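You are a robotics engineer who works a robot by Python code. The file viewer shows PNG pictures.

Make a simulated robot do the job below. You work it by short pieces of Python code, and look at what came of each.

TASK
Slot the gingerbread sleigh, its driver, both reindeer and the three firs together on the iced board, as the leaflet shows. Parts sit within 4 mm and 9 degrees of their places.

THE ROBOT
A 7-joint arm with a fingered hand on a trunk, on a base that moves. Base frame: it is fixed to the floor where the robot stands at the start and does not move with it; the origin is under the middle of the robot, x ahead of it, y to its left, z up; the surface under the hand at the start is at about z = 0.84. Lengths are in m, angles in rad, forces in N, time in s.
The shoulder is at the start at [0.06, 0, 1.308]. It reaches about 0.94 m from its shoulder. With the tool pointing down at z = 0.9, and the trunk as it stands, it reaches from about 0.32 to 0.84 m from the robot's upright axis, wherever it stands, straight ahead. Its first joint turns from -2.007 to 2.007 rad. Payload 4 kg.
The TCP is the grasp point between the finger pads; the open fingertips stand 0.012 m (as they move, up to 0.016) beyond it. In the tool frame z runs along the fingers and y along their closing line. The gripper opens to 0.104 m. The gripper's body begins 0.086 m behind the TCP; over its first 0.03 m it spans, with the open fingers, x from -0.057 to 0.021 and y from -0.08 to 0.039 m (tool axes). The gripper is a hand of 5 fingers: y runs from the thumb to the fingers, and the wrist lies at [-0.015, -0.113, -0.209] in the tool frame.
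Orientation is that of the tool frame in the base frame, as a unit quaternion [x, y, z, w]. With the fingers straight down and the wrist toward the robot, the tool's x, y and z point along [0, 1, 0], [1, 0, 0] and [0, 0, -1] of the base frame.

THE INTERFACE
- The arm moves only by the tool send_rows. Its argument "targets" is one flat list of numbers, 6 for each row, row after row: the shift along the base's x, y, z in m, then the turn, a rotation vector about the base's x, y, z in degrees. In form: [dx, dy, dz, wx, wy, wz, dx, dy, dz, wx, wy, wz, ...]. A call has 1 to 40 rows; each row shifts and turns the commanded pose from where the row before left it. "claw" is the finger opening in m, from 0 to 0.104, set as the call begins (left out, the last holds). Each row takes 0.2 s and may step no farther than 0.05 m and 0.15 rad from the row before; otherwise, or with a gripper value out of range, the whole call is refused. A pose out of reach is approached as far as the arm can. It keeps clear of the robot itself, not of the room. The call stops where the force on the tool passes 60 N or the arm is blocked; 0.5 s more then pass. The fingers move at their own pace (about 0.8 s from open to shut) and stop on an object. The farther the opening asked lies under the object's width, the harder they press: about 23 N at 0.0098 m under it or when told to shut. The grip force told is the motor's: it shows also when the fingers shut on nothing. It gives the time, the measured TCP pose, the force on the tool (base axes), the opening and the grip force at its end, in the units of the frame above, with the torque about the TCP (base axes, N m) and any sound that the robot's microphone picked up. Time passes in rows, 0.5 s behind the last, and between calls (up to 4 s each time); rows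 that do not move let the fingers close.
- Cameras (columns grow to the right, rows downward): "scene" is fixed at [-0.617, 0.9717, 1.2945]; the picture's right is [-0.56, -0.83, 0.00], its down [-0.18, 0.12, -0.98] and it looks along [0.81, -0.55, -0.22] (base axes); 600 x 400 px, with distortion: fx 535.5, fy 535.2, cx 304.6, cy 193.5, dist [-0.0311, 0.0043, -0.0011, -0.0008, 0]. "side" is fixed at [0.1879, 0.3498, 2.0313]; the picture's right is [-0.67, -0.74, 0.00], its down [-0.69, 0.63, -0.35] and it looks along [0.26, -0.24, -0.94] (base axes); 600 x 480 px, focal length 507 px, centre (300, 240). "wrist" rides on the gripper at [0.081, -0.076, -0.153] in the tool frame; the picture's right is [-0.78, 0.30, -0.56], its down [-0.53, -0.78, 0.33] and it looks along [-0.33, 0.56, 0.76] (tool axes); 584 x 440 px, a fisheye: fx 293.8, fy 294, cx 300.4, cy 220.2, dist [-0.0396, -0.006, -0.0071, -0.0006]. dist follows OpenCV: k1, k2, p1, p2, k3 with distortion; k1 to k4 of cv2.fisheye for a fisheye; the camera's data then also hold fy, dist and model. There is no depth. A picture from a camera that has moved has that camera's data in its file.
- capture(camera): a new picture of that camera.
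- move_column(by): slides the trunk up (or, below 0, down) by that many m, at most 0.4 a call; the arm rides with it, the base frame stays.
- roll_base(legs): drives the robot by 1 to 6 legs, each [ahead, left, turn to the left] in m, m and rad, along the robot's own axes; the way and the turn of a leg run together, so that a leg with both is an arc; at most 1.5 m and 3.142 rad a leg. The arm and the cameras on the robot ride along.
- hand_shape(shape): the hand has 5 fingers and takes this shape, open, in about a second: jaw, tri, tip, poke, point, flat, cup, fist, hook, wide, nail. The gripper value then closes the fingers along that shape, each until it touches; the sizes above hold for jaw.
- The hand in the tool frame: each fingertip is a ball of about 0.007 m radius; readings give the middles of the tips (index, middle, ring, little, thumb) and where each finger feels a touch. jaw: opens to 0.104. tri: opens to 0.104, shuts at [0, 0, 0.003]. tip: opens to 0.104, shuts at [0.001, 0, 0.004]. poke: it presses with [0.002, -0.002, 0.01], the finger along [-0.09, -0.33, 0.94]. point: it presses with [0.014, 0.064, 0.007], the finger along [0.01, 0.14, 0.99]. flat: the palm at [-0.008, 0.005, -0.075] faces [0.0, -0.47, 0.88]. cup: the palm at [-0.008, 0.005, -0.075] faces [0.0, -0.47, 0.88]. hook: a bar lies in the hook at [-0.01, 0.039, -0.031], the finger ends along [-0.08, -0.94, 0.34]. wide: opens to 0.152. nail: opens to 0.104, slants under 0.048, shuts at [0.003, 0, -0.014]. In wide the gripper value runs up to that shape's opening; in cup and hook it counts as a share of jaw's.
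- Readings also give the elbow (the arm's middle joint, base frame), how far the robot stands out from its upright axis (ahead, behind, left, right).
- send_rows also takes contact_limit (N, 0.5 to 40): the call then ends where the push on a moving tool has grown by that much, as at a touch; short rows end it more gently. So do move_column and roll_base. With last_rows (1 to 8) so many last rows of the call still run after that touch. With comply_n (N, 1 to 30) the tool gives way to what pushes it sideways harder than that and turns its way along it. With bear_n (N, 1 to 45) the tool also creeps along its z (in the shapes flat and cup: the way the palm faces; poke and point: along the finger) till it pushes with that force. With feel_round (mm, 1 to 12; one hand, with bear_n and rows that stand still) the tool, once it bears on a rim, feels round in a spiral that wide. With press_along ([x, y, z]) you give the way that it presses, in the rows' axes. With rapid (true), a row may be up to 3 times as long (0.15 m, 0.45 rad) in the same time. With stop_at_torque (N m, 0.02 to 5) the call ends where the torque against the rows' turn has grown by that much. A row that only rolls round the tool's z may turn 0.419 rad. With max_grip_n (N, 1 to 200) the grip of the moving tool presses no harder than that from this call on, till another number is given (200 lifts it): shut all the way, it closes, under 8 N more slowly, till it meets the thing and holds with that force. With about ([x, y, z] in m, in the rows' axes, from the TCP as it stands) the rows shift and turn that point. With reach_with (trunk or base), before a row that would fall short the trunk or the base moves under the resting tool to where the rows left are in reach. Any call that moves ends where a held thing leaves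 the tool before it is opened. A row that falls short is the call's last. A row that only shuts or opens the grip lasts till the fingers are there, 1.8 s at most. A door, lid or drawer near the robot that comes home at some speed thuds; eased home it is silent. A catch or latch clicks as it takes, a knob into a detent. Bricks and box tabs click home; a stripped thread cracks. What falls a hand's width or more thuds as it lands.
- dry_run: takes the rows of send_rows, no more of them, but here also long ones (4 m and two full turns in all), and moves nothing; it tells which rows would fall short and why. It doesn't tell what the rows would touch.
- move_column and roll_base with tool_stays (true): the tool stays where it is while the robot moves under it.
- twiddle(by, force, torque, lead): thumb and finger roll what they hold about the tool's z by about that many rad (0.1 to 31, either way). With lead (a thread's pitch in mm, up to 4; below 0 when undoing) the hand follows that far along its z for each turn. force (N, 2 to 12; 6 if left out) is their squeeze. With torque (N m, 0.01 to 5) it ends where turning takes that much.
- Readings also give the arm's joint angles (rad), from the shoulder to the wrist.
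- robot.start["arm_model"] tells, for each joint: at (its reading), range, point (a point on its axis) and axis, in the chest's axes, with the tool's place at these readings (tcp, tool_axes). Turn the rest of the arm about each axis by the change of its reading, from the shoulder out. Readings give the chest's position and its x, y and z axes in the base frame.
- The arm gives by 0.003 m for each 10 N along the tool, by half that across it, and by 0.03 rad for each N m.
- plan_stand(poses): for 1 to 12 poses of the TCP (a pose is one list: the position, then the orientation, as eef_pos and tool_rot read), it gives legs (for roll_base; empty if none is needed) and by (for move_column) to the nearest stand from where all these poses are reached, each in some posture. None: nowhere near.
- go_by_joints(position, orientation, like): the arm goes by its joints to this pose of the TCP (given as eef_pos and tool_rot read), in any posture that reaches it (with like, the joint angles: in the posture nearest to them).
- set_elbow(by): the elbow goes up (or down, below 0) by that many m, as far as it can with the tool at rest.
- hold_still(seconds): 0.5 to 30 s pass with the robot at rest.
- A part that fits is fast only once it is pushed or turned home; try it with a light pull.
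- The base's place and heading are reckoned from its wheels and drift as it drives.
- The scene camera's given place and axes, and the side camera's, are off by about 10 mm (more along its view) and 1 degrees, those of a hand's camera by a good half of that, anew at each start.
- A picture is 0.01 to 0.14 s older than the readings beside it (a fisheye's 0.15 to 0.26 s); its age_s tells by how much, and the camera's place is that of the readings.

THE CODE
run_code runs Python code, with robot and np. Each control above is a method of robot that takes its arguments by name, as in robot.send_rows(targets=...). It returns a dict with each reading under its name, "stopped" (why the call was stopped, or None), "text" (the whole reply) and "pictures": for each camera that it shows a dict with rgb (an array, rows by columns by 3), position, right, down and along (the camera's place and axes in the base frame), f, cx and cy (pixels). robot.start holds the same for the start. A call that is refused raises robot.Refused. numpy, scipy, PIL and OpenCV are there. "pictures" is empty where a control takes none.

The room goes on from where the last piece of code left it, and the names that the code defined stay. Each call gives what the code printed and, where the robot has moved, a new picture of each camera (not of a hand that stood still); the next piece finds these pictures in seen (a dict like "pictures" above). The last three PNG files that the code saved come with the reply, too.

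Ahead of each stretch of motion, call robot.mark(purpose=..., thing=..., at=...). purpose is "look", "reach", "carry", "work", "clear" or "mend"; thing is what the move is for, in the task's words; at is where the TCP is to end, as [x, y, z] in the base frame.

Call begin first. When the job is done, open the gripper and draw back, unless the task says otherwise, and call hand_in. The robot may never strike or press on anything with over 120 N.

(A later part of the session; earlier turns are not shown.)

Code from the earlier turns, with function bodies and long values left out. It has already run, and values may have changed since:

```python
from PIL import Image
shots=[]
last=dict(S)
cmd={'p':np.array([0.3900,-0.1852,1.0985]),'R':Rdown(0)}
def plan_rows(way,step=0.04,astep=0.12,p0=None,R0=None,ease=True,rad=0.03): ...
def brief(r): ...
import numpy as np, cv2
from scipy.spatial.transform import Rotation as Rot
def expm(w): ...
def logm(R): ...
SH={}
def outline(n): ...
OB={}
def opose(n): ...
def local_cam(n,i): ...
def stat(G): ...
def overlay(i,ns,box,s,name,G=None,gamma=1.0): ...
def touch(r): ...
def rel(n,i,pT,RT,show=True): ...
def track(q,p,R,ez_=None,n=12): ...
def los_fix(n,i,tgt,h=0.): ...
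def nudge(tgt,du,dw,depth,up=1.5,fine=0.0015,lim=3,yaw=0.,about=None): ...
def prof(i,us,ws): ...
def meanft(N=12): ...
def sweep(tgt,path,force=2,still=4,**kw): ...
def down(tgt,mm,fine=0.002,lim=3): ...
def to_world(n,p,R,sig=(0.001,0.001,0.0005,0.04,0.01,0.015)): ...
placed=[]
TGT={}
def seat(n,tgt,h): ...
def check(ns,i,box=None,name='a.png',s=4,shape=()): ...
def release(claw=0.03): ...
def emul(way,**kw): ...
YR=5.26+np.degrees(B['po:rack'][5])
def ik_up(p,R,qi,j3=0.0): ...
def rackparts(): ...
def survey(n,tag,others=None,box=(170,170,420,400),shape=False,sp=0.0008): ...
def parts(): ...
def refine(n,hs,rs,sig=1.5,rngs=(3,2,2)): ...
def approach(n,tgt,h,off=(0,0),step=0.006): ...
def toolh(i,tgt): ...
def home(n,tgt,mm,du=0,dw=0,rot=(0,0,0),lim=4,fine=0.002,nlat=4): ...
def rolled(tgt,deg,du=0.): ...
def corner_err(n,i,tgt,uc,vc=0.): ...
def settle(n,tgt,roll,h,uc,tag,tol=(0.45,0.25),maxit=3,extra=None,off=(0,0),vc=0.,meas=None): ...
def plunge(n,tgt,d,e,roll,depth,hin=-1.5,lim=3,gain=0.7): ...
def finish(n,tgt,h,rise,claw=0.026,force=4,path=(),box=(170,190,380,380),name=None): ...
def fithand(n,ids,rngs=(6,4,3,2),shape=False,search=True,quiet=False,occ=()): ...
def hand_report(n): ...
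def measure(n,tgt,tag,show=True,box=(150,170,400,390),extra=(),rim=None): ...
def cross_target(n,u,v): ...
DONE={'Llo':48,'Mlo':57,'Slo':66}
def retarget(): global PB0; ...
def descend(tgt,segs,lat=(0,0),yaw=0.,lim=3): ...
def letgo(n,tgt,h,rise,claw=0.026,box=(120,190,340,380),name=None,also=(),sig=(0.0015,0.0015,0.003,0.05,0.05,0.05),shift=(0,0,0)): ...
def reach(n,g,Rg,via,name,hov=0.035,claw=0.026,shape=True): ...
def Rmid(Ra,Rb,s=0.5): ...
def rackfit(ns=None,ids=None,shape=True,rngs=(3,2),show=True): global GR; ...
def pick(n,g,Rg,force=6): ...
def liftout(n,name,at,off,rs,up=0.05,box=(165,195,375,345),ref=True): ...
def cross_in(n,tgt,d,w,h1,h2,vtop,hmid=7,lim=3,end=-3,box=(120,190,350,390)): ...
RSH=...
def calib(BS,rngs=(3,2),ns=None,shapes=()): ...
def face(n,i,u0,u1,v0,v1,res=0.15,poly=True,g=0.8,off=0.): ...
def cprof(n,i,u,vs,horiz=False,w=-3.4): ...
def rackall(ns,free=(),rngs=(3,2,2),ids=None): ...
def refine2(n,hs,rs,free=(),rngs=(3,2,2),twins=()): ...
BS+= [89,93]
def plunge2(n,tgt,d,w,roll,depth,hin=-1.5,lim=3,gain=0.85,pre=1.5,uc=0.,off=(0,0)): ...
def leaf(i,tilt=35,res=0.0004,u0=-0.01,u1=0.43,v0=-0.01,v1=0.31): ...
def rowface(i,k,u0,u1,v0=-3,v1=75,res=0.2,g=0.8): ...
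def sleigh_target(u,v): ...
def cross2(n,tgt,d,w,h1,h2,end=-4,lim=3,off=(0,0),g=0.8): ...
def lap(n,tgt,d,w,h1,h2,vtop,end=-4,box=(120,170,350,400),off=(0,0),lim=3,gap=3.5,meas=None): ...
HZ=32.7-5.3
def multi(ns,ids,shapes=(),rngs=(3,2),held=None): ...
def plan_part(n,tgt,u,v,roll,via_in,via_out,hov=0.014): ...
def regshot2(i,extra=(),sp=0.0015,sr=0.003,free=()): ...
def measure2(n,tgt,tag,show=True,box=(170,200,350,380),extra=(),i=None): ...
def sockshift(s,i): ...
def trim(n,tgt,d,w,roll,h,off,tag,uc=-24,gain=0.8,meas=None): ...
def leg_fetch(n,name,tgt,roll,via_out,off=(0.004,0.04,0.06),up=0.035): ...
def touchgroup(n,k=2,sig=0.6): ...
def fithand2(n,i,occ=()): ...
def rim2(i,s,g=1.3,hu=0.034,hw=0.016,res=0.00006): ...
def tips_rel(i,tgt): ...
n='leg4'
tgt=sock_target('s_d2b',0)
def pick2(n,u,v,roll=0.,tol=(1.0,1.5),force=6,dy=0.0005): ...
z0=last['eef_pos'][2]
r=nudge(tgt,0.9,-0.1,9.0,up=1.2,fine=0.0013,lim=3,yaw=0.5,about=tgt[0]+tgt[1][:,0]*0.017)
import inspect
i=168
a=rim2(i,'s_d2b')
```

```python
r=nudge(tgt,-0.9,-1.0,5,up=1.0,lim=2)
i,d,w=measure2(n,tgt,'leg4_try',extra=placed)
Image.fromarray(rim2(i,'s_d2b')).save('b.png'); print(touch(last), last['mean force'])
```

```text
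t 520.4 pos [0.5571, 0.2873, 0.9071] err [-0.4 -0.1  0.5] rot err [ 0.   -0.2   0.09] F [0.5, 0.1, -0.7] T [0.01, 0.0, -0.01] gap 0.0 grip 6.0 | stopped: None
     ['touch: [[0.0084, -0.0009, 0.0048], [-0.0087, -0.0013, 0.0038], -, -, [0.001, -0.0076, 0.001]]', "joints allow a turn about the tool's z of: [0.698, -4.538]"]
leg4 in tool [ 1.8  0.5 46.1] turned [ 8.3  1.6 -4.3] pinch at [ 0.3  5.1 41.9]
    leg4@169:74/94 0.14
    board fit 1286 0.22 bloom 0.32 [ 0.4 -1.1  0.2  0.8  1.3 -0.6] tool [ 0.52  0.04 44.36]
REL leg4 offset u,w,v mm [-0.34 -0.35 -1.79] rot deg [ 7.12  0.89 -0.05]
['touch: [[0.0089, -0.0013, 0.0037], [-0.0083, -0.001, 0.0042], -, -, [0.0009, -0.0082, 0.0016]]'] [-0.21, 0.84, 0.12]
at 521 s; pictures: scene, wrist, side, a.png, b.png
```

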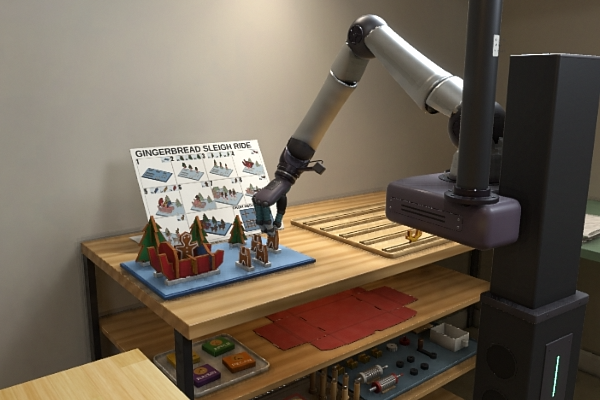

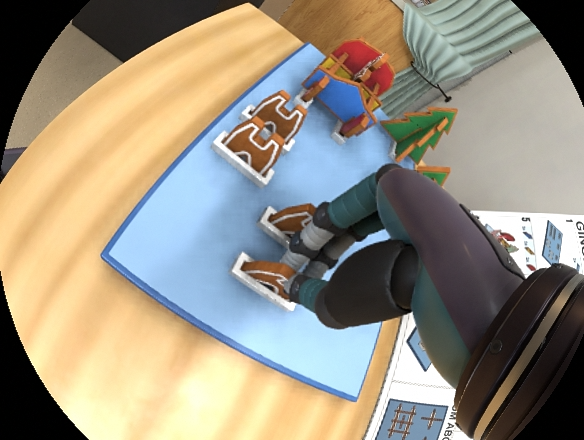

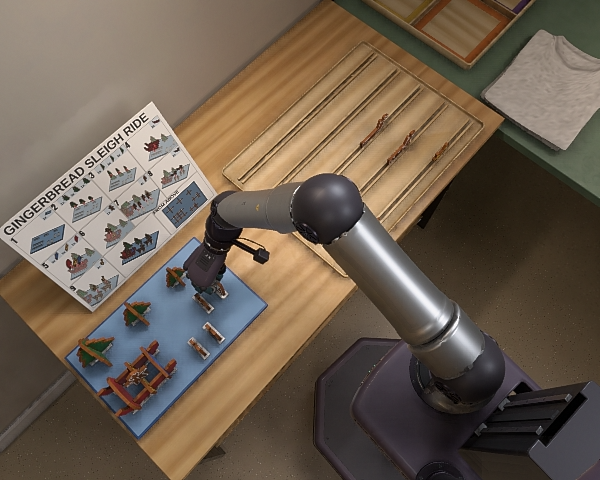

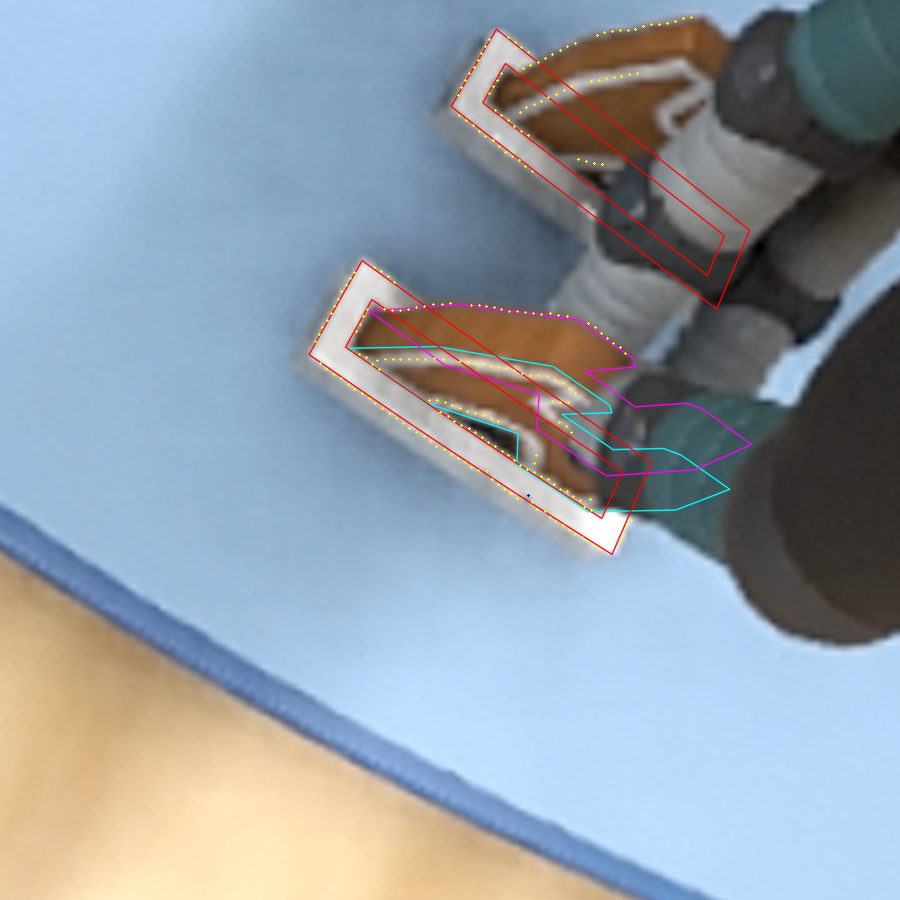

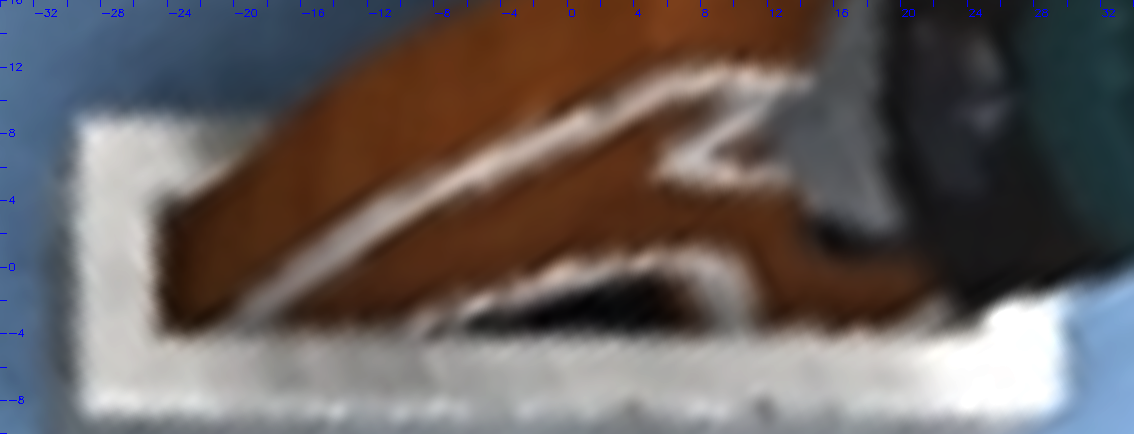

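```python
r=home(n,tgt,5.6,du=0,dw=3.6,lim=4,fine=0.0015,nlat=4)
i,d,w=measure2(n,tgt,'leg4_in',extra=placed)
print(touch(last), last['mean force'])
```

```text
t 522.4 pos [0.559, 0.2923, 0.9026] err [1.9 2.8 1.3] rot err [-0.28 -0.18 -0.04] F [-0.1, -0.5, 2.1] T [-0.05, -0.04, -0.03] gap 0.0 grip 5.6 | stopped: None
     ['touch: [[0.0076, -0.0005, 0.0041], [-0.0075, -0.0024, 0.0038], -, -, [-0.0007, -0.0078, 0.0043]]', "joints allow a turn about the tool's z of: [0.698, -4.538]"]
leg4 in tool [ 1.8 -3.9 48. ] turned [ 2.4  1.9 -3.9] pinch at [-0.1  5.2 43.9]
    leg4@170:68/80 0.11
    board fit 1299 0.22 bloom 0.33 [-0.2 -0.7 -0.3  1.   0.6 -1.4] tool [ 0.74  5.27 39.71]
REL leg4 offset u,w,v mm [ 0.25  0.36 -8.27] rot deg [1.1  0.93 0.2 ]
['touch: [[0.0078, -0.0018, 0.0039], [-0.0073, -0.0031, 0.0041], -, -, [-0.0013, -0.0094, 0.0036]]'] [0.02, -0.64, 2.64]
at 523 s; pictures: scene, wrist, side, a.png
```

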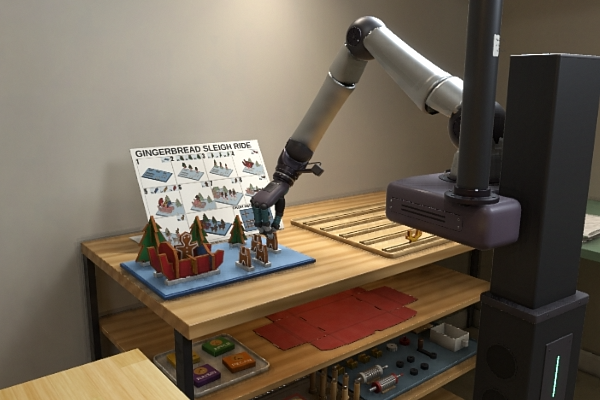

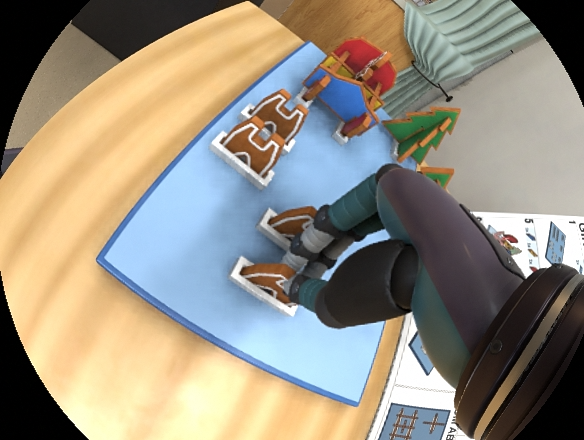

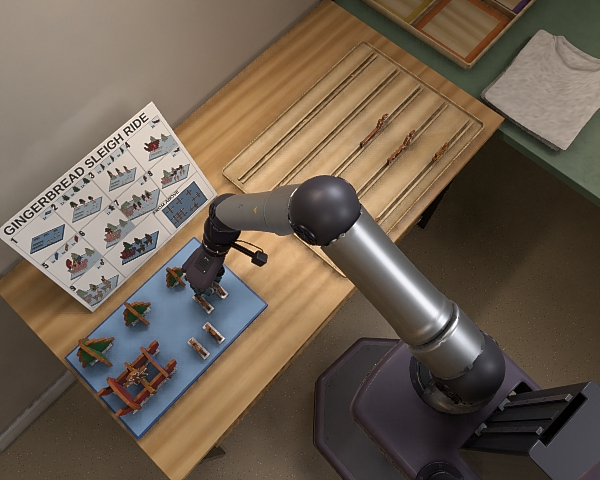

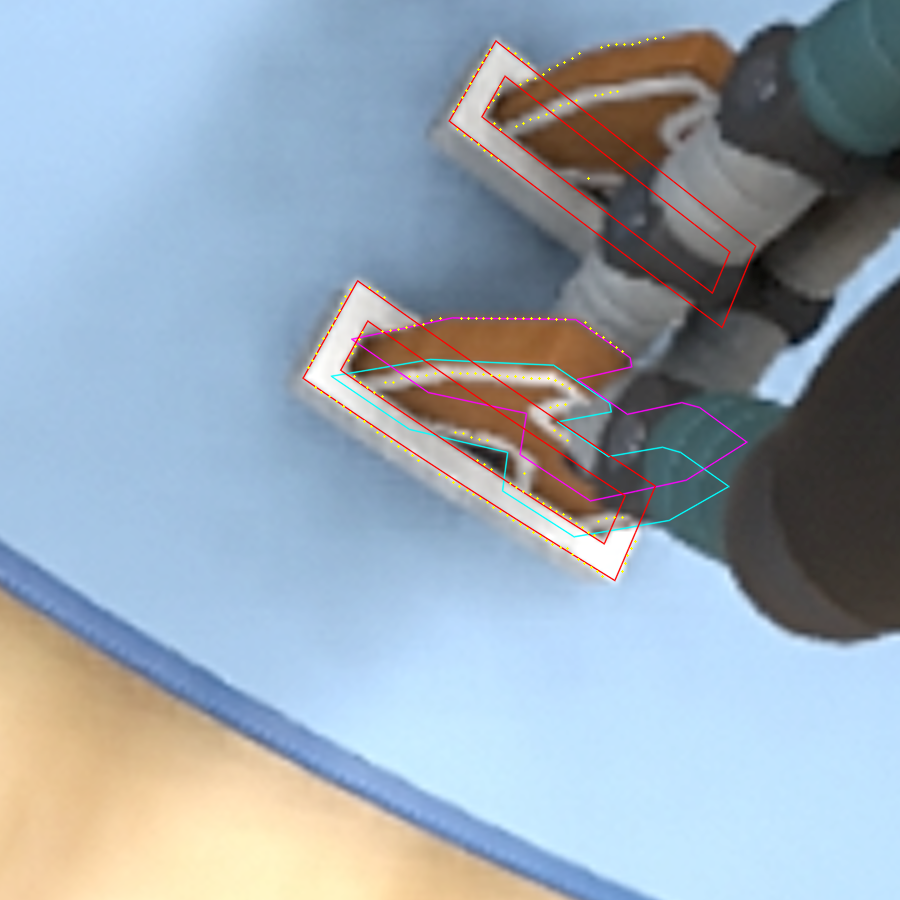

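```python
i=letgo(n,tgt,-8.2,0.04,claw=0.026,box=(170,170,380,380),name='reindeer legs (4 of 4)',sig=(0.0007,0.0007,0.002,0.03,0.02,0.02))
print(BS[-5:]); BS.append(i); print(placed, DONE)
```

```text
t 525.0 pos [0.5587, 0.2915, 0.9019] err [ 1.5  0.4 -0.3] rot err [-0.28 -0.38  0.11] F [0.3, -0.8, 0.6] T [-0.01, 0.0, -0.02] gap 0.0276 grip 0.0 | stopped: None
     ['mean force: [-0.43, 1.42, 0.46]', "joints allow a turn about the tool's z of: [0.698, -4.538]"]
t 526.1 pos [0.5559, 0.293, 0.941] err [-1.3  1.9 -1.2] rot err [-0.28 -0.38  0.11] F [-0.1, 0.4, 0.3] T [-0.03, 0.0, -0.01] gap 0.0276 grip 0.1 | stopped: None
     ["joints allow a turn about the tool's z of: [0.698, -4.538]"]
PLACED leg4 offset [0.31 0.22 0.42] rot [ 0.05  0.45 -0.04]
     leg4@171:79/91 0.13
[126, 133, 140, 146, 156]
['Llo', 'Mlo', 'Slo', 'Lup', 'Mup', 'Sup', 'sideA', 'sideB', 'seat', 'blue', 'back', 'man', 'leg2', 'leg1', 'leg3', 'leg4'] {'Llo': 48, 'Mlo': 57, 'Slo': 66, 'Lup': 74, 'Mup': 81, 'Sup': 89, 'sideA': 99, 'sideB': 105, 'seat': 111, 'blue': 119, 'back': 126, 'man': 133, 'leg2': 140, 'leg1': 146, 'leg3': 156, 'leg4': 171}
at 527 s; pictures: scene, wrist, side, a.png
```

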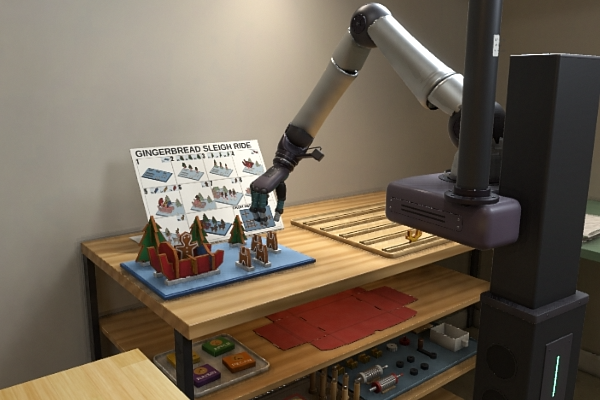

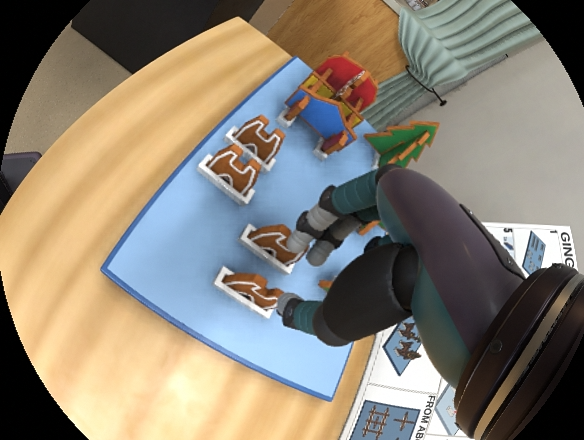

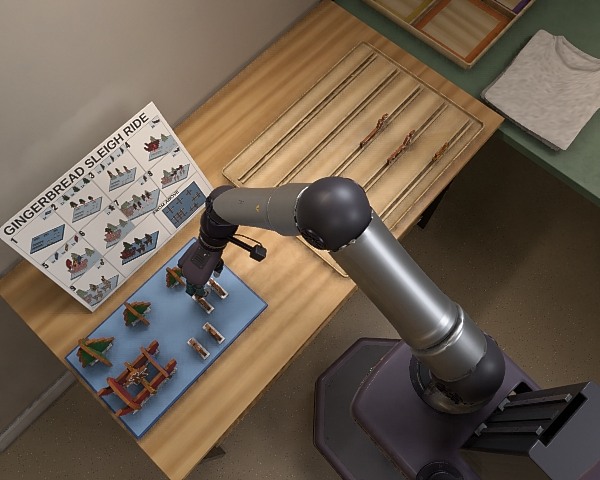

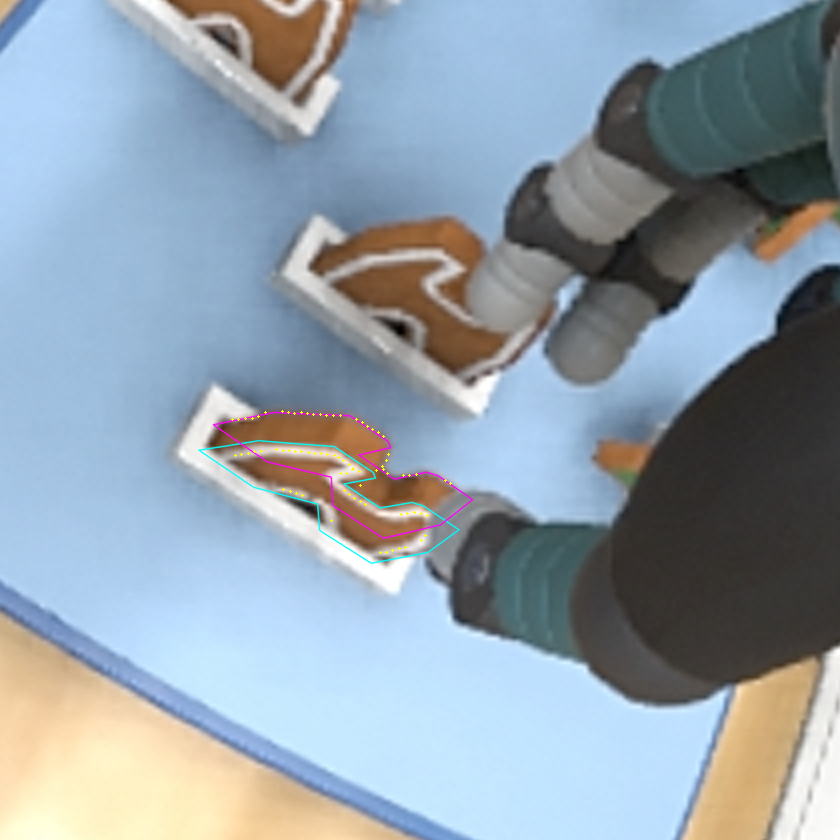

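```python
for m in ['bodyA','bodyB','ant1','ant2','leg1','leg2','leg3','leg4']:
    p,R=opose(m); print(m,OB[m]['shape'],p.round(4),np.degrees(Rot.from_matrix(R).as_euler('zyx')).round(1))
print(outline('body').round(1).tolist() if 'body' in SH else list(SH))
print(RSH)
print(YR)
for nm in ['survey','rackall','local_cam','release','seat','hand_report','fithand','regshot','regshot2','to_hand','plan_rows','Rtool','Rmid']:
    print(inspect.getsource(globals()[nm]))
```

```text
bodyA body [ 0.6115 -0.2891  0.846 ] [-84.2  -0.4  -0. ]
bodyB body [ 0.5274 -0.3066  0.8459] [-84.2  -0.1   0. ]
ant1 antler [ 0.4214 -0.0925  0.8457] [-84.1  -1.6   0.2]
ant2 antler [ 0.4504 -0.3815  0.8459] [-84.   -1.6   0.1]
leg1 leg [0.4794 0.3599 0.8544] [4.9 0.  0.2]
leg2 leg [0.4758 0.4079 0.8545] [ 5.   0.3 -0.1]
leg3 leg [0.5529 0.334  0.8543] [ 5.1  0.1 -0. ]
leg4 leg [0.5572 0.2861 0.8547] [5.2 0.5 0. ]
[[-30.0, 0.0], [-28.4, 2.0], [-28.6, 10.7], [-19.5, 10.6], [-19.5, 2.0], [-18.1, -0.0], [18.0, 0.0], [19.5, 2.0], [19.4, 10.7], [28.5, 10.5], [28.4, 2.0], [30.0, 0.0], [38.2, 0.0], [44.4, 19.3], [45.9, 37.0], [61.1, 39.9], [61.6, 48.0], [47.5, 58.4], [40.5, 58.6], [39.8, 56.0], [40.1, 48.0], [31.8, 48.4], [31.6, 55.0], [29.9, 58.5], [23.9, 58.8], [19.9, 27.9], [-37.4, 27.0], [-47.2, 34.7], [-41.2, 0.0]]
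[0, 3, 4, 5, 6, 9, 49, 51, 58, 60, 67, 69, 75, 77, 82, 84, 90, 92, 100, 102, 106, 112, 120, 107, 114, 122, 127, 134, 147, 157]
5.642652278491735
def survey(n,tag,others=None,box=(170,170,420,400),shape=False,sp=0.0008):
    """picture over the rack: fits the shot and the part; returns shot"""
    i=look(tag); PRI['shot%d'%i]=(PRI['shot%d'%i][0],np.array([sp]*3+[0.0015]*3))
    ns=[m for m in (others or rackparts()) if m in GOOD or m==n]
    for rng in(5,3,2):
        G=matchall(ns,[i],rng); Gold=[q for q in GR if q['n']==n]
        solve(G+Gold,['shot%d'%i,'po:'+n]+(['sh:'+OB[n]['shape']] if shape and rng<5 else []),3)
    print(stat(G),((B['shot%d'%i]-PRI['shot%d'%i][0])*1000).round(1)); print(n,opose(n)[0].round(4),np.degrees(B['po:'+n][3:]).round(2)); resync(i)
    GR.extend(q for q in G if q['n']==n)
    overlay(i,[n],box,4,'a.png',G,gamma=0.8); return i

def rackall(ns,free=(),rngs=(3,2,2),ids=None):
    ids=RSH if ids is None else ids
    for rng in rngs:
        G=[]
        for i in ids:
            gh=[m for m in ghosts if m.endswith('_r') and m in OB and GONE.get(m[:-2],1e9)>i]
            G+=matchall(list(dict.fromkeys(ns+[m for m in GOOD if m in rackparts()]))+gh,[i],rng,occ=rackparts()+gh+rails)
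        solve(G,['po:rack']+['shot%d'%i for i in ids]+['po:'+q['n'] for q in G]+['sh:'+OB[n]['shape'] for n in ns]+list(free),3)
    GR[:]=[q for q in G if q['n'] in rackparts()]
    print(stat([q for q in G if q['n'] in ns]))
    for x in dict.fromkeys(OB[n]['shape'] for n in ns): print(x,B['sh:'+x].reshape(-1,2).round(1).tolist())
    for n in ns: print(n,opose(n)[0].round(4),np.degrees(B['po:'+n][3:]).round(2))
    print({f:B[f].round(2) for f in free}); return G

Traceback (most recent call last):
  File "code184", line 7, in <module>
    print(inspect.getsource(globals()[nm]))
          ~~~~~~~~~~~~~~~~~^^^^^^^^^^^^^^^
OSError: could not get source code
at 527 s; pictures: none, as the robot has not moved
```

```python
for m in ['bodyA','bodyB','ant1','ant2']:
    L=[]
    for i in RSH:
        c,_=local_cam(m,i); 
        L.append((np.linalg.norm(c),i,c.round(0).tolist()))
    print(m,[(round(a),i,c) for a,i,c in sorted(L)[:10]])
```

```text
bodyA [(237, 120, [28.0, -75.0, 223.0]), (258, 49, [-66.0, 11.0, 249.0]), (284, 82, [19.0, -161.0, 234.0]), (306, 122, [-14.0, -87.0, 293.0]), (325, 127, [-187.0, -76.0, 254.0]), (330, 100, [-242.0, 9.0, 224.0]), (330, 134, [-170.0, -160.0, 234.0]), (331, 51, [-119.0, -0.0, 309.0]), (340, 84, [-22.0, -160.0, 299.0]), (349, 157, [79.0, -246.0, 235.0])]
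bodyB [(223, 120, [19.0, 9.0, 222.0]), (245, 82, [10.0, -77.0, 233.0]), (277, 49, [-75.0, 95.0, 249.0]), (292, 157, [70.0, -162.0, 233.0]), (293, 122, [-23.0, -3.0, 292.0]), (302, 147, [-102.0, -163.0, 233.0]), (303, 134, [-179.0, -76.0, 233.0]), (309, 84, [-31.0, -76.0, 298.0]), (313, 107, [-198.0, -161.0, 181.0]), (321, 127, [-196.0, 8.0, 254.0])]
ant1 [(198, 107, [25.0, -73.0, 183.0]), (231, 106, [28.0, -73.0, 218.0]), (236, 58, [-37.0, 13.0, 233.0]), (237, 134, [45.0, 14.0, 232.0]), (259, 90, [-88.0, 98.0, 223.0]), (267, 112, [-142.0, 11.0, 225.0]), (271, 127, [28.0, 98.0, 251.0]), (275, 147, [121.0, -73.0, 235.0]), (286, 100, [-27.0, 183.0, 219.0]), (292, 60, [-85.0, 24.0, 278.0])]
ant2 [(240, 82, [-56.0, 14.0, 233.0]), (246, 157, [3.0, -72.0, 235.0]), (246, 120, [-48.0, 99.0, 220.0]), (298, 147, [-169.0, -72.0, 235.0]), (314, 84, [-98.0, 16.0, 297.0]), (316, 122, [-89.0, 89.0, 290.0]), (330, 107, [-265.0, -71.0, 183.0]), (338, 49, [-141.0, 186.0, 244.0]), (338, 134, [-246.0, 15.0, 232.0]), (348, 106, [-263.0, -72.0, 217.0])]
at 527 s; pictures: none, as the robot has not moved
```

```python
A=np.vstack([np.hstack([face('bodyA',82,-55,70,-5,68,res=0.2),face('bodyA',157,-55,70,-5,68,res=0.2)]),np.hstack([face('bodyB',157,-55,70,-5,68,res=0.2),face('bodyB',147,-55,70,-5,68,res=0.2)])]); Image.fromarray(A).save('a.png')
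A=np.vstack([np.hstack([face('ant1',107,-42,42,-5,52,res=0.14),face('ant1',147,-42,42,-5,52,res=0.14)]),np.hstack([face('ant2',157,-42,42,-5,52,res=0.14),face('ant2',49,-42,42,-5,52,res=0.14)])]); Image.fromarray(A).save('b.png')
print(outline('antler').round(1).tolist())
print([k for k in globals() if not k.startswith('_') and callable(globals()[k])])
```

```text
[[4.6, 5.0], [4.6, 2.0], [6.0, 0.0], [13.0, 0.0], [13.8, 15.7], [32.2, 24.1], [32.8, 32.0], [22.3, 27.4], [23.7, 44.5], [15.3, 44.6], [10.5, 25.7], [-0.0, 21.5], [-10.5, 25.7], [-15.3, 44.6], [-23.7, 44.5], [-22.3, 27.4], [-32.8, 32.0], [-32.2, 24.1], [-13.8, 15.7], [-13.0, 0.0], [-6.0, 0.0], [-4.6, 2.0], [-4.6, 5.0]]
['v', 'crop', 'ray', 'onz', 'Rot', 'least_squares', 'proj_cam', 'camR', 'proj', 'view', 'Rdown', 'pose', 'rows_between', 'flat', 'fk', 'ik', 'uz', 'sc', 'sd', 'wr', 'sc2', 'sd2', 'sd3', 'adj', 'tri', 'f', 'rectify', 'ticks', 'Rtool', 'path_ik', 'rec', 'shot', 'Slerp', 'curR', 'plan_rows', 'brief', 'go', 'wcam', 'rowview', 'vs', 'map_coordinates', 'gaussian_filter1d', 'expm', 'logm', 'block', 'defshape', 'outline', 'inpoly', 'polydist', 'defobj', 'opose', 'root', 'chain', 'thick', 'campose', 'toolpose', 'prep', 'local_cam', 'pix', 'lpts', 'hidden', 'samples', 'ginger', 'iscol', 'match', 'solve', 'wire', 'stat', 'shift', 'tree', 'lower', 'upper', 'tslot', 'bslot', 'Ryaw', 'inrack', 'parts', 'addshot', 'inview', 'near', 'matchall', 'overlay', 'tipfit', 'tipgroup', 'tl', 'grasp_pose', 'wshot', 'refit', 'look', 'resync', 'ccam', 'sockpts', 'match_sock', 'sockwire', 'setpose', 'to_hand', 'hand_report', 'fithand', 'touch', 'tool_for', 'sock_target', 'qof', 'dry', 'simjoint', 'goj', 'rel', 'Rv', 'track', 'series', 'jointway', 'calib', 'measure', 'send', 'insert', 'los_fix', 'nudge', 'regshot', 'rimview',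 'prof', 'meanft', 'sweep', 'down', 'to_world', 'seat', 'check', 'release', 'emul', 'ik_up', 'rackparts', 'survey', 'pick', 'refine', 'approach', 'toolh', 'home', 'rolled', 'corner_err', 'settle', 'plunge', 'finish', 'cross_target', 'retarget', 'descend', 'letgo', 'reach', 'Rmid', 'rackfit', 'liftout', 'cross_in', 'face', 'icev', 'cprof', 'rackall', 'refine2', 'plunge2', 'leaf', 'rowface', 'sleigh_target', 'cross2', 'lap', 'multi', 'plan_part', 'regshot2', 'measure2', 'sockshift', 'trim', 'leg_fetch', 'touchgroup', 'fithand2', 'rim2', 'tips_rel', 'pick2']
at 527 s; pictures: a.png, b.png
```

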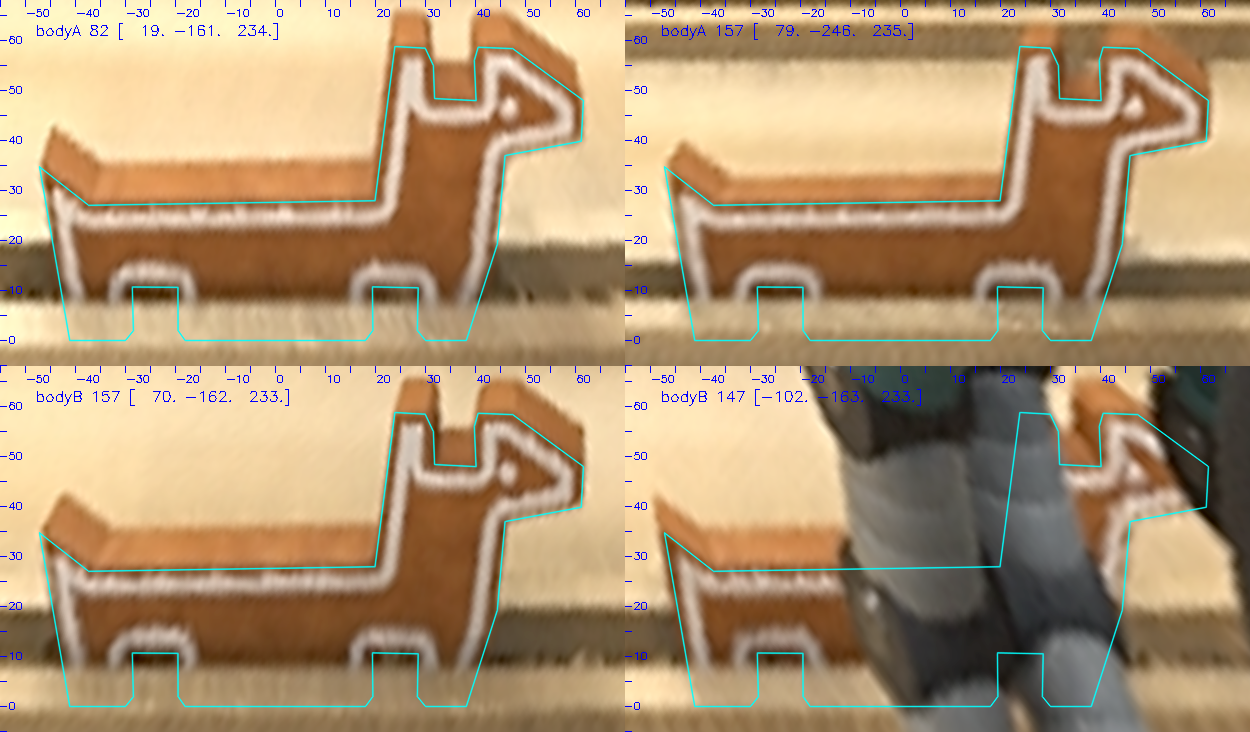

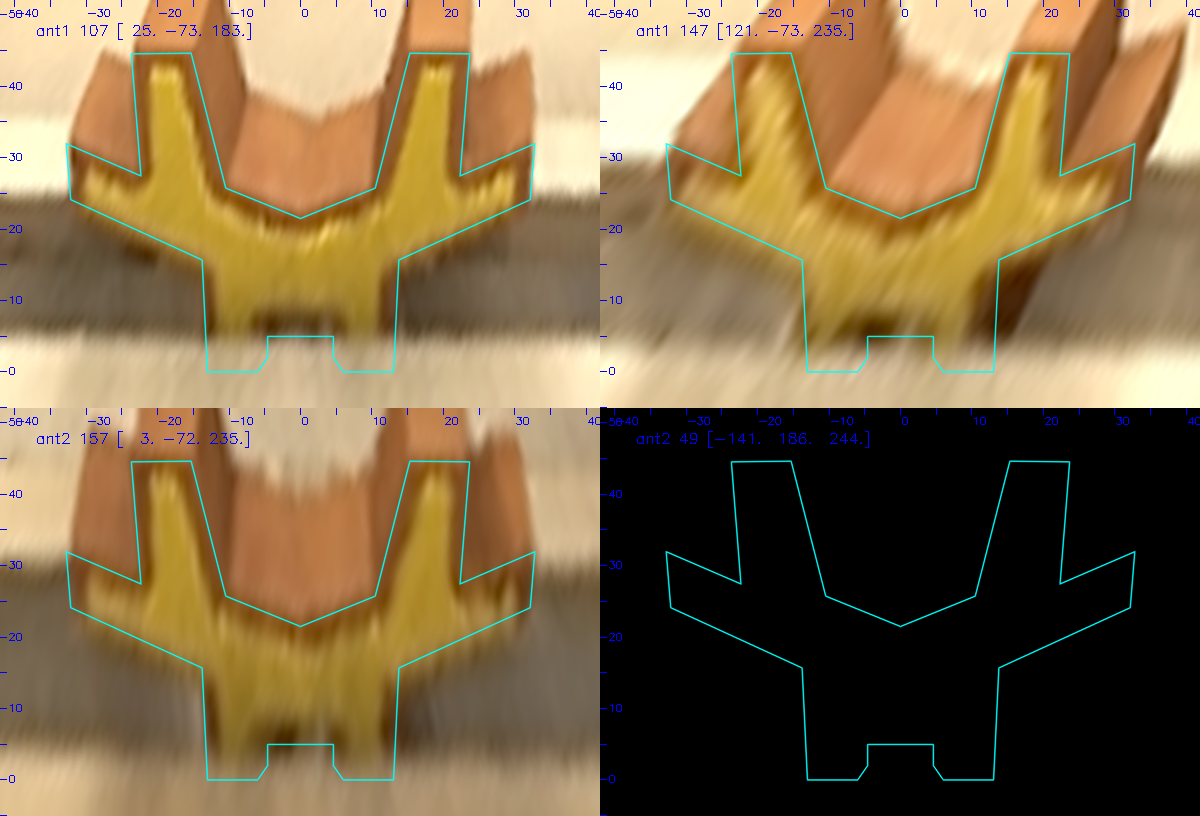

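```python
G=multi(['leg1','leg2','leg3','leg4'],[140,146,156,171]); print(stat([q for q in G if q['n'].startswith('leg')]))
print(outline('leg').round(1).tolist())
def body_target(rear,front,v=25.7):
    (pa_,Ra),(pb_,Rb)=opose(rear),opose(front); z=opose('board')[1][:,2]
    a2,b2=pa_+Ra@[0,0,0.043],pb_+Rb@[0,0,0.043]; e=b2-a2; print('spacing',np.linalg.norm(e)*1000); e-=z*(e@z); e/=np.linalg.norm(e)
    return (a2+b2)/2-z*(0.043-v/1000),np.c_[e,np.cross(z,e),z]
for pr in (('leg2','leg1'),('leg3','leg4')):
    t=body_target(*pr); print(t[0].round(4),np.degrees(np.arctan2(t[1][1,0],t[1][0,0])))
print(HZ, cmd['p'], last['joint angles'])
```

```text
leg1 [-0.36  0.26  0.25] [ 0.25  0.11 -0.24] z 0.8546
   leg2 [0.39 0.15 0.31] [ 0.23  0.26 -0.16] z 0.8547
   leg3 [ 0.15  0.05 -0.28] [-0.03  0.24 -0.11] z 0.854
   leg4 [0.25 0.23 0.35] [ 0.05  0.43 -0.08] z 0.8547
leg2@140:84/98 0.12 leg2@146:57/66 0.14 leg1@146:73/83 0.16 leg2@156:88/106 0.12 leg1@156:86/92 0.20 leg3@156:56/65 0.11 leg2@171:89/117 0.10 leg1@171:101/116 0.12 leg3@171:64/82 0.11 leg4@171:79/91 0.13
[[-0.0, 16.0], [9.1, -0.0], [23.9, -0.0], [21.5, 29.0], [14.8, 50.5], [6.0, 50.8], [4.3, 49.0], [4.5, 36.3], [-4.5, 36.3], [-4.3, 49.0], [-6.0, 50.8], [-14.8, 50.5], [-21.5, 29.0], [-23.9, -0.0], [-9.1, -0.0]]
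spacing 48.153029080730754
[0.4776 0.3837 0.8804] -85.83018336866066
spacing 48.198966893833195
[0.5552 0.31   0.88  ] -84.50318166391715
27.400000000000002 [0.55610099 0.29169143 0.94185245] [-0.173, 0.932, 0.023, 1.494, -2.304, -0.866, 0.983]
at 527 s; pictures: none, as the robot has not moved
```

```python
n='bodyB'; tgt=body_target('leg2','leg1'); TGT[n]=tgt
g,Rg,via,a,A,ok=plan_part(n,tgt,34,41,0,[((0.552,0.24,0.965),0.05),((0.535,-0.20,0.965),0.92)],[((0.49,0.10,0.975),0.6)])
print(g,a,ok,np.degrees(logm(A@Rg.T)))
```

```text
spacing 48.153029080730754
emul end [ 0.76  1.2  -0.32  1.18 -1.85 -0.83  1.26] lo [-0.2  0.8 -0.4  1.2 -2.3 -0.9  0.9] hi [ 0.8  1.2  0.   1.8 -1.8 -0.7  1.3]
dry: every row is in reach
emul end [-1.16  0.9  -0.57  1.99  0.09 -0.14  0.73] lo [-1.2  0.5 -0.6  1.2 -2.3 -0.9  0.6] hi [ 0.8  1.2  0.   2.3  0.1 -0.   1.3]
dry: every row is in reach
[ 0.53123803 -0.34035104  0.89090719] [0.48060739 0.34978379 0.92537323] True [-0.00702517  0.15997367 -1.62129984]
at 527 s; pictures: scene, wrist, side
```

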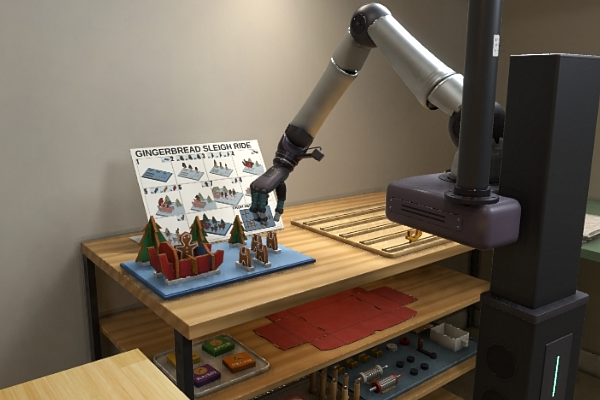

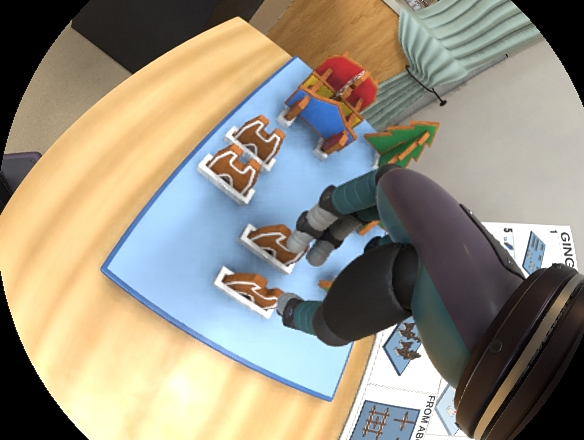

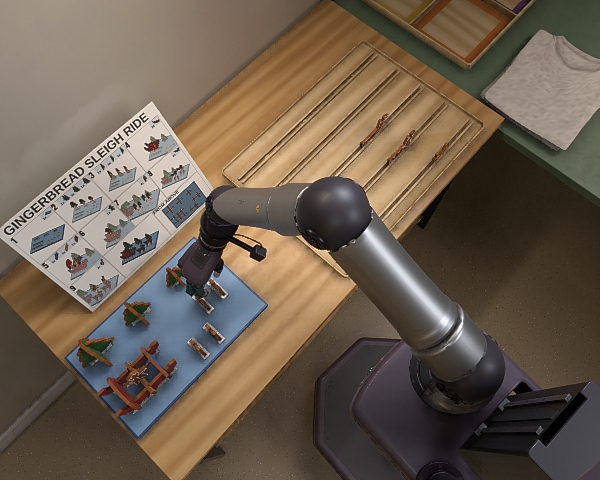

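```python
for i in range(88,128):
    r=shots[i].get('read')
    if r and 'joint angles' in r:
        R_=Rot.from_quat(r['tool_rot']).as_matrix(); print(i,shots[i].get('tag'),r['eef_pos'],round(np.degrees(np.arctan2(R_[1,1],R_[0,1]))),r['joint angles'],r['elbow'])
print([j['range'] for j in robot.start['arm_model']['joints']] if 'joints' in robot.start['arm_model'] else robot.start['arm_model'])
```

```text
88 Sup_in [0.6419, 0.3457, 0.9329] 95 [0.351, 1.463, 1.204, 1.271, -0.815, 0.705, -1.185] [0.4072, -0.0275, 1.2496]
89 Sup_done [0.6417, 0.3456, 0.9691] 95 [0.36, 1.398, 1.227, 1.286, -0.785, 0.742, -1.161] [0.4008, -0.0296, 1.27]
90 sideA_above [0.5899, -0.0672, 0.9191] 6 [0.81, 0.944, 0.485, 1.765, -0.539, -0.035, -0.166] [0.2739, -0.1137, 1.4161]
91 sideA_grip [0.5908, -0.0673, 0.887] 6 [0.787, 1.025, 0.454, 1.728, -0.552, -0.072, -0.182] [0.2921, -0.1207, 1.3902]
92 sideA_up [0.5785, -0.0294, 0.9663] 6 [0.763, 0.785, 0.503, 1.868, -0.482, 0.002, -0.113] [0.2601, -0.0801, 1.4583]
93 sideA_hover [0.5366, 0.5265, 0.9156] 5 [-1.41, 1.276, -0.895, 1.393, 0.752, 0.346, 0.45] [0.132, 0.4219, 1.312]
94 sideA_near [0.537, 0.524, 0.912] 6 [-1.363, 1.237, -0.827, 1.408, 0.764, 0.312, 0.393] [0.1481, 0.4147, 1.3218]
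95 sideA_near [0.5364, 0.5246, 0.9101] 3 [-1.389, 1.267, -0.869, 1.396, 0.771, 0.346, 0.461] [0.1416, 0.4174, 1.313]
96 sideA_near [0.5365, 0.526, 0.9093] 3 [-1.389, 1.271, -0.867, 1.396, 0.773, 0.344, 0.463] [0.1418, 0.4189, 1.3123]
97 sideA_in [0.5384, 0.5239, 0.9049] 5 [-1.367, 1.262, -0.836, 1.393, 0.764, 0.319, 0.422] [0.1483, 0.4133, 1.3168]
98 sideA_in [0.5356, 0.5236, 0.9029] 5 [-1.37, 1.262, -0.833, 1.401, 0.766, 0.312, 0.422] [0.1451, 0.4164, 1.3146]
99 sideA_done [0.5365, 0.523, 0.9438] 5 [-1.374, 1.171, -0.85, 1.428, 0.731, 0.356, 0.407] [0.1441, 0.4046, 1.3448]
100 sideB_above [0.6801, -0.1193, 0.9178] 6 [0.784, 1.127, 0.545, 1.349, -0.279, 0.223, -0.503] [0.3035, -0.1321, 1.3596]
101 sideB_grip [0.6794, -0.1195, 0.8878] 6 [0.775, 1.192, 0.534, 1.325, -0.29, 0.188, -0.517] [0.3153, -0.1346, 1.336]
102 sideB_up [0.6645, -0.0709, 0.9755] 6 [0.716, 0.93, 0.506, 1.513, -0.232, 0.209, -0.398] [0.2911, -0.0927, 1.4178]
103 sideB_hover [0.4745, 0.5622, 0.9214] 6 [-1.642, 1.428, -1.14, 1.356, 0.89, 0.606, 0.52] [0.054, 0.4355, 1.2635]
104 sideB_near [0.4739, 0.5631, 0.9096] 7 [-1.632, 1.426, -1.103, 1.365, 0.913, 0.555, 0.494] [0.0597, 0.4385, 1.2634]
105 sideB_done [0.4706, 0.5608, 0.9508] 7 [-1.644, 1.318, -1.107, 1.421, 0.883, 0.564, 0.459] [0.055, 0.4289, 1.2953]
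106 seat_above [0.4312, -0.2004, 0.9089] 6 [1.171, 0.88, 0.298, 1.899, -1.78, -0.353, 0.737] [0.1826, -0.1575, 1.4333]
107 seat_grip [0.4332, -0.1975, 0.8734] 6 [1.227, 0.997, 0.372, 1.871, -1.67, -0.276, 0.552] [0.1789, -0.1847, 1.4003]
108 seat_up [0.4376, -0.1571, 0.961] 6 [1.119, 0.693, 0.332, 2.026, -1.798, -0.325, 0.873] [0.1776, -0.1099, 1.4808]
109 seat_hover [0.5031, 0.5465, 0.9361] 96 [-0.59, 1.063, 0.126, 1.232, -2.428, -0.649, 1.564] [0.3331, 0.2641, 1.3821]
110 seat_in [0.5026, 0.5445, 0.8973] 98 [-0.583, 1.148, 0.134, 1.189, -2.412, -0.646, 1.487] [0.347, 0.2705, 1.3489]
111 seat_done [0.5033, 0.5442, 0.9581] 98 [-0.613, 1.031, 0.08, 1.215, -2.414, -0.728, 1.555] [0.3249, 0.2647, 1.3893]
112 blue_above [0.4977, -0.0233, 0.9193] 6 [1.211, 1.072, 0.911, 2.11, -2.379, 0.386, 1.412] [0.1897, -0.1977, 1.38]
113 blue_grip [0.5006, -0.0205, 0.8838] 5 [1.21, 1.216, 0.895, 2.075, -2.505, 0.454, 1.443] [0.1965, -0.216, 1.3324]
114 blue_up [0.5005, 0.0207, 0.9701] 5 [1.141, 0.901, 0.986, 2.182, -2.217, 0.394, 1.471] [0.1935, -0.1596, 1.429]
115 blue_hover [0.5073, 0.4977, 0.9483] 94 [-0.372, 0.986, 0.305, 1.433, -2.395, -0.525, 1.368] [0.3512, 0.1956, 1.4032]
116 blue_in [0.5062, 0.4934, 0.9261] 94 [-0.36, 1.03, 0.316, 1.435, -2.368, -0.49, 1.318] [0.3597, 0.1955, 1.3901]
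117 blue_in [0.5063, 0.4963, 0.9254] 93 [-0.368, 1.035, 0.311, 1.428, -2.365, -0.485, 1.328] [0.3573, 0.2, 1.3889]
118 blue_in [0.5076, 0.4973, 0.908] 93 [-0.368, 1.075, 0.314, 1.412, -2.349, -0.469, 1.297] [0.3655, 0.2016, 1.3773]
119 blue_done [0.5083, 0.4983, 0.962] 93 [-0.405, 0.949, 0.255, 1.44, -2.349, -0.55, 1.377] [0.3426, 0.2053, 1.4131]
120 back_above [0.627, -0.4263, 0.9357] 5 [0.778, 1.34, -0.243, 0.679, -2.182, -0.745, 1.6] [0.3219, -0.149, 1.2925]
121 back_grip [0.625, -0.4219, 0.902] 5 [0.791, 1.395, -0.197, 0.679, -2.18, -0.693, 1.557] [0.3219, -0.1539, 1.2748]
122 back_up [0.6109, -0.3872, 1.006] 5 [0.737, 1.079, -0.215, 0.99, -2.194, -0.705, 1.56] [0.3062, -0.114, 1.3739]
123 back_hover [0.4977, 0.5889, 0.9635] 96 [-0.688, 0.972, 0.14, 1.342, -2.356, -0.36, 1.438] [0.3018, 0.2726, 1.4075]
124 back_mid [0.4971, 0.5893, 0.9453] 97 [-0.667, 1.012, 0.171, 1.333, -2.346, -0.347, 1.377] [0.3155, 0.2735, 1.3965]
125 back_in [0.4963, 0.5884, 0.9253] 97 [-0.641, 1.061, 0.215, 1.319, -2.368, -0.312, 1.361] [0.326, 0.274, 1.3837]
126 back_done [0.4969, 0.5896, 0.9746] 97 [-0.691, 0.953, 0.129, 1.339, -2.365, -0.398, 1.436] [0.2967, 0.2741, 1.4105]
127 man_above [0.6003, -0.1849, 0.9489] 6 [0.75, 0.922, 0.171, 1.518, -2.196, -0.368, 1.52] [0.2819, -0.0984, 1.4222]
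{'at': [0.69656, 0.5524, -0.32585, 2.09125, -1.66382, -0.67981, 0.90565], 'range': [[-1.95477, 1.95477], [-0.31416, 2.70526], [-2.56563, 2.56563], [0.03491, 2.6529], [-2.86234, 2.86234], [-2.00713, 2.00713], [-3.00197, 3.00197]], 'point': [[0.0589, 0.0004, -0.0998], [0.0588, 0.0005, 0.0002], [0.101, -0.0349, 0.0896], [0.1994, -0.1173, 0.2983], [0.2172, -0.1727, 0.2026], [0.2551, -0.2905, -0.0007], [0.2973, -0.2905, -0.0566]], 'axis': [[0.0009, -0.0003, -1.0], [0.6416, 0.767, 0.0003], [0.4017, -0.3364, 0.8518], [0.817, 0.5518, -0.1674], [0.1592, -0.4949, -0.8543], [-0.6278, 0.6171, -0.4745], [0.6028, -0.0003, -0.7979]], 'slides': [False, False, False, False, False, False, False], 'tcp': [0.3688, -0.2755, -0.2098], 'tool_axes': [[0.0001, 1.0, -0.0003], [1.0, -0.0001, 0.0012], [0.0012, -0.0003, -1.0]]}
at 527 s; pictures: none, as the robot has not moved
```

```python
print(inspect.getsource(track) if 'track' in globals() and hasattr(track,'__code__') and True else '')
def emul2(way,q=None,p=None,R=None,**kw):
    sv=dict(cmd)
    if p is not None: cmd['p'],cmd['R']=p,R
    rows,_,_=plan_rows(way,**kw); q=np.array(last['joint angles']) if q is None else q; p=cmd['p'].copy(); R=cmd['R'].copy(); cmd.update(sv); Q=[]
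    for r in rows:
        p=p+r[:3]; R=expm(np.radians(r[3:]))@R; q,e=track(q,p,R,n=1); Q.append(np.r_[p,q])
    return np.array(Q)
q0=emul(via+[(g+[0,0.004,0.06],Rg),(g+[0,0,0.035],Rg),(g,Rg)],rad=0.05)
Q=emul2([(g+[0,0,0.04],Rg),(g+[0,0.04,0.07],Rg),(np.array([0.49,0.10,0.975]),Rmid(Rg,A,0.6)),(a+[0,-0.04,0.06],A),(a+[0,0,0.04],A),(a,A)],q0,g,Rg,rad=0.05)
np.set_printoptions(linewidth=160,suppress=True); print(Q.round(2))
```

```text
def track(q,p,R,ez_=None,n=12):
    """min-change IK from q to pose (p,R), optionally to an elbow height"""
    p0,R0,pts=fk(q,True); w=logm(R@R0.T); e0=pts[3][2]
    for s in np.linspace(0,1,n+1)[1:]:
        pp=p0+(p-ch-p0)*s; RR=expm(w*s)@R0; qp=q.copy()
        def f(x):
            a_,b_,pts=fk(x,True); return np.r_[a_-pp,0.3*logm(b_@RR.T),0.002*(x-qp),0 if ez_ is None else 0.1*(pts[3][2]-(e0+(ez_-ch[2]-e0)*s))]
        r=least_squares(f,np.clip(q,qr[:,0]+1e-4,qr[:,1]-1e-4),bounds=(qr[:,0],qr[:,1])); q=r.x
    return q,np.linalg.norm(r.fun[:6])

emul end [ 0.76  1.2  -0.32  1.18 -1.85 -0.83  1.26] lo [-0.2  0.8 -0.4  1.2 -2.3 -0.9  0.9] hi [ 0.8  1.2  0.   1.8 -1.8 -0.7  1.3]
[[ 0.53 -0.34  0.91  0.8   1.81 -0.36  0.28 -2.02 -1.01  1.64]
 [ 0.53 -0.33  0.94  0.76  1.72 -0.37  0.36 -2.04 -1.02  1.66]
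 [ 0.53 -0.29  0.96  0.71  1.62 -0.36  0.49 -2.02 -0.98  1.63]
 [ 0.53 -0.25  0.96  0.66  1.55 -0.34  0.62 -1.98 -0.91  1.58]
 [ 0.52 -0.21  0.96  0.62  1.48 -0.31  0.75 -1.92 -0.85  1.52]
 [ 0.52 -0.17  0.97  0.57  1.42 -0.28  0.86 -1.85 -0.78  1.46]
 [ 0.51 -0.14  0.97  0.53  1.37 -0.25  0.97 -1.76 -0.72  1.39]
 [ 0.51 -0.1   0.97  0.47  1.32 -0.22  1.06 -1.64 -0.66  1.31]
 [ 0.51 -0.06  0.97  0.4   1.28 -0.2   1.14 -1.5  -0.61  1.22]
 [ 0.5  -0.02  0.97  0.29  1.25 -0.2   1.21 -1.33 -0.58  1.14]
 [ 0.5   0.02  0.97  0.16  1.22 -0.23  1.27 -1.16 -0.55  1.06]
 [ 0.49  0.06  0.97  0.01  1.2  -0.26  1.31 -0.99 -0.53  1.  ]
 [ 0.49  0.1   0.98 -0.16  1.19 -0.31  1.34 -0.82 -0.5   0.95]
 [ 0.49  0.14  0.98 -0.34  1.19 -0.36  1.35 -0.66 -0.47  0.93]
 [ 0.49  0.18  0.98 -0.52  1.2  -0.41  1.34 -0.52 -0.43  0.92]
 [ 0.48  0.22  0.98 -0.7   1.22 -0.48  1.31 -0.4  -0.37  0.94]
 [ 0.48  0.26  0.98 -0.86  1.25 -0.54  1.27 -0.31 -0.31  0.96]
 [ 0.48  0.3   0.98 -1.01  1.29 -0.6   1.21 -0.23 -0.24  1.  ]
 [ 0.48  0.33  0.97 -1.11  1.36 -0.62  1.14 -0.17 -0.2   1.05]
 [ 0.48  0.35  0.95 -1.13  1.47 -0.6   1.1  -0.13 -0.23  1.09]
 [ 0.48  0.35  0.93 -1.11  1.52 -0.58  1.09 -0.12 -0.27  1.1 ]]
at 527 s; pictures: none, as the robot has not moved
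```

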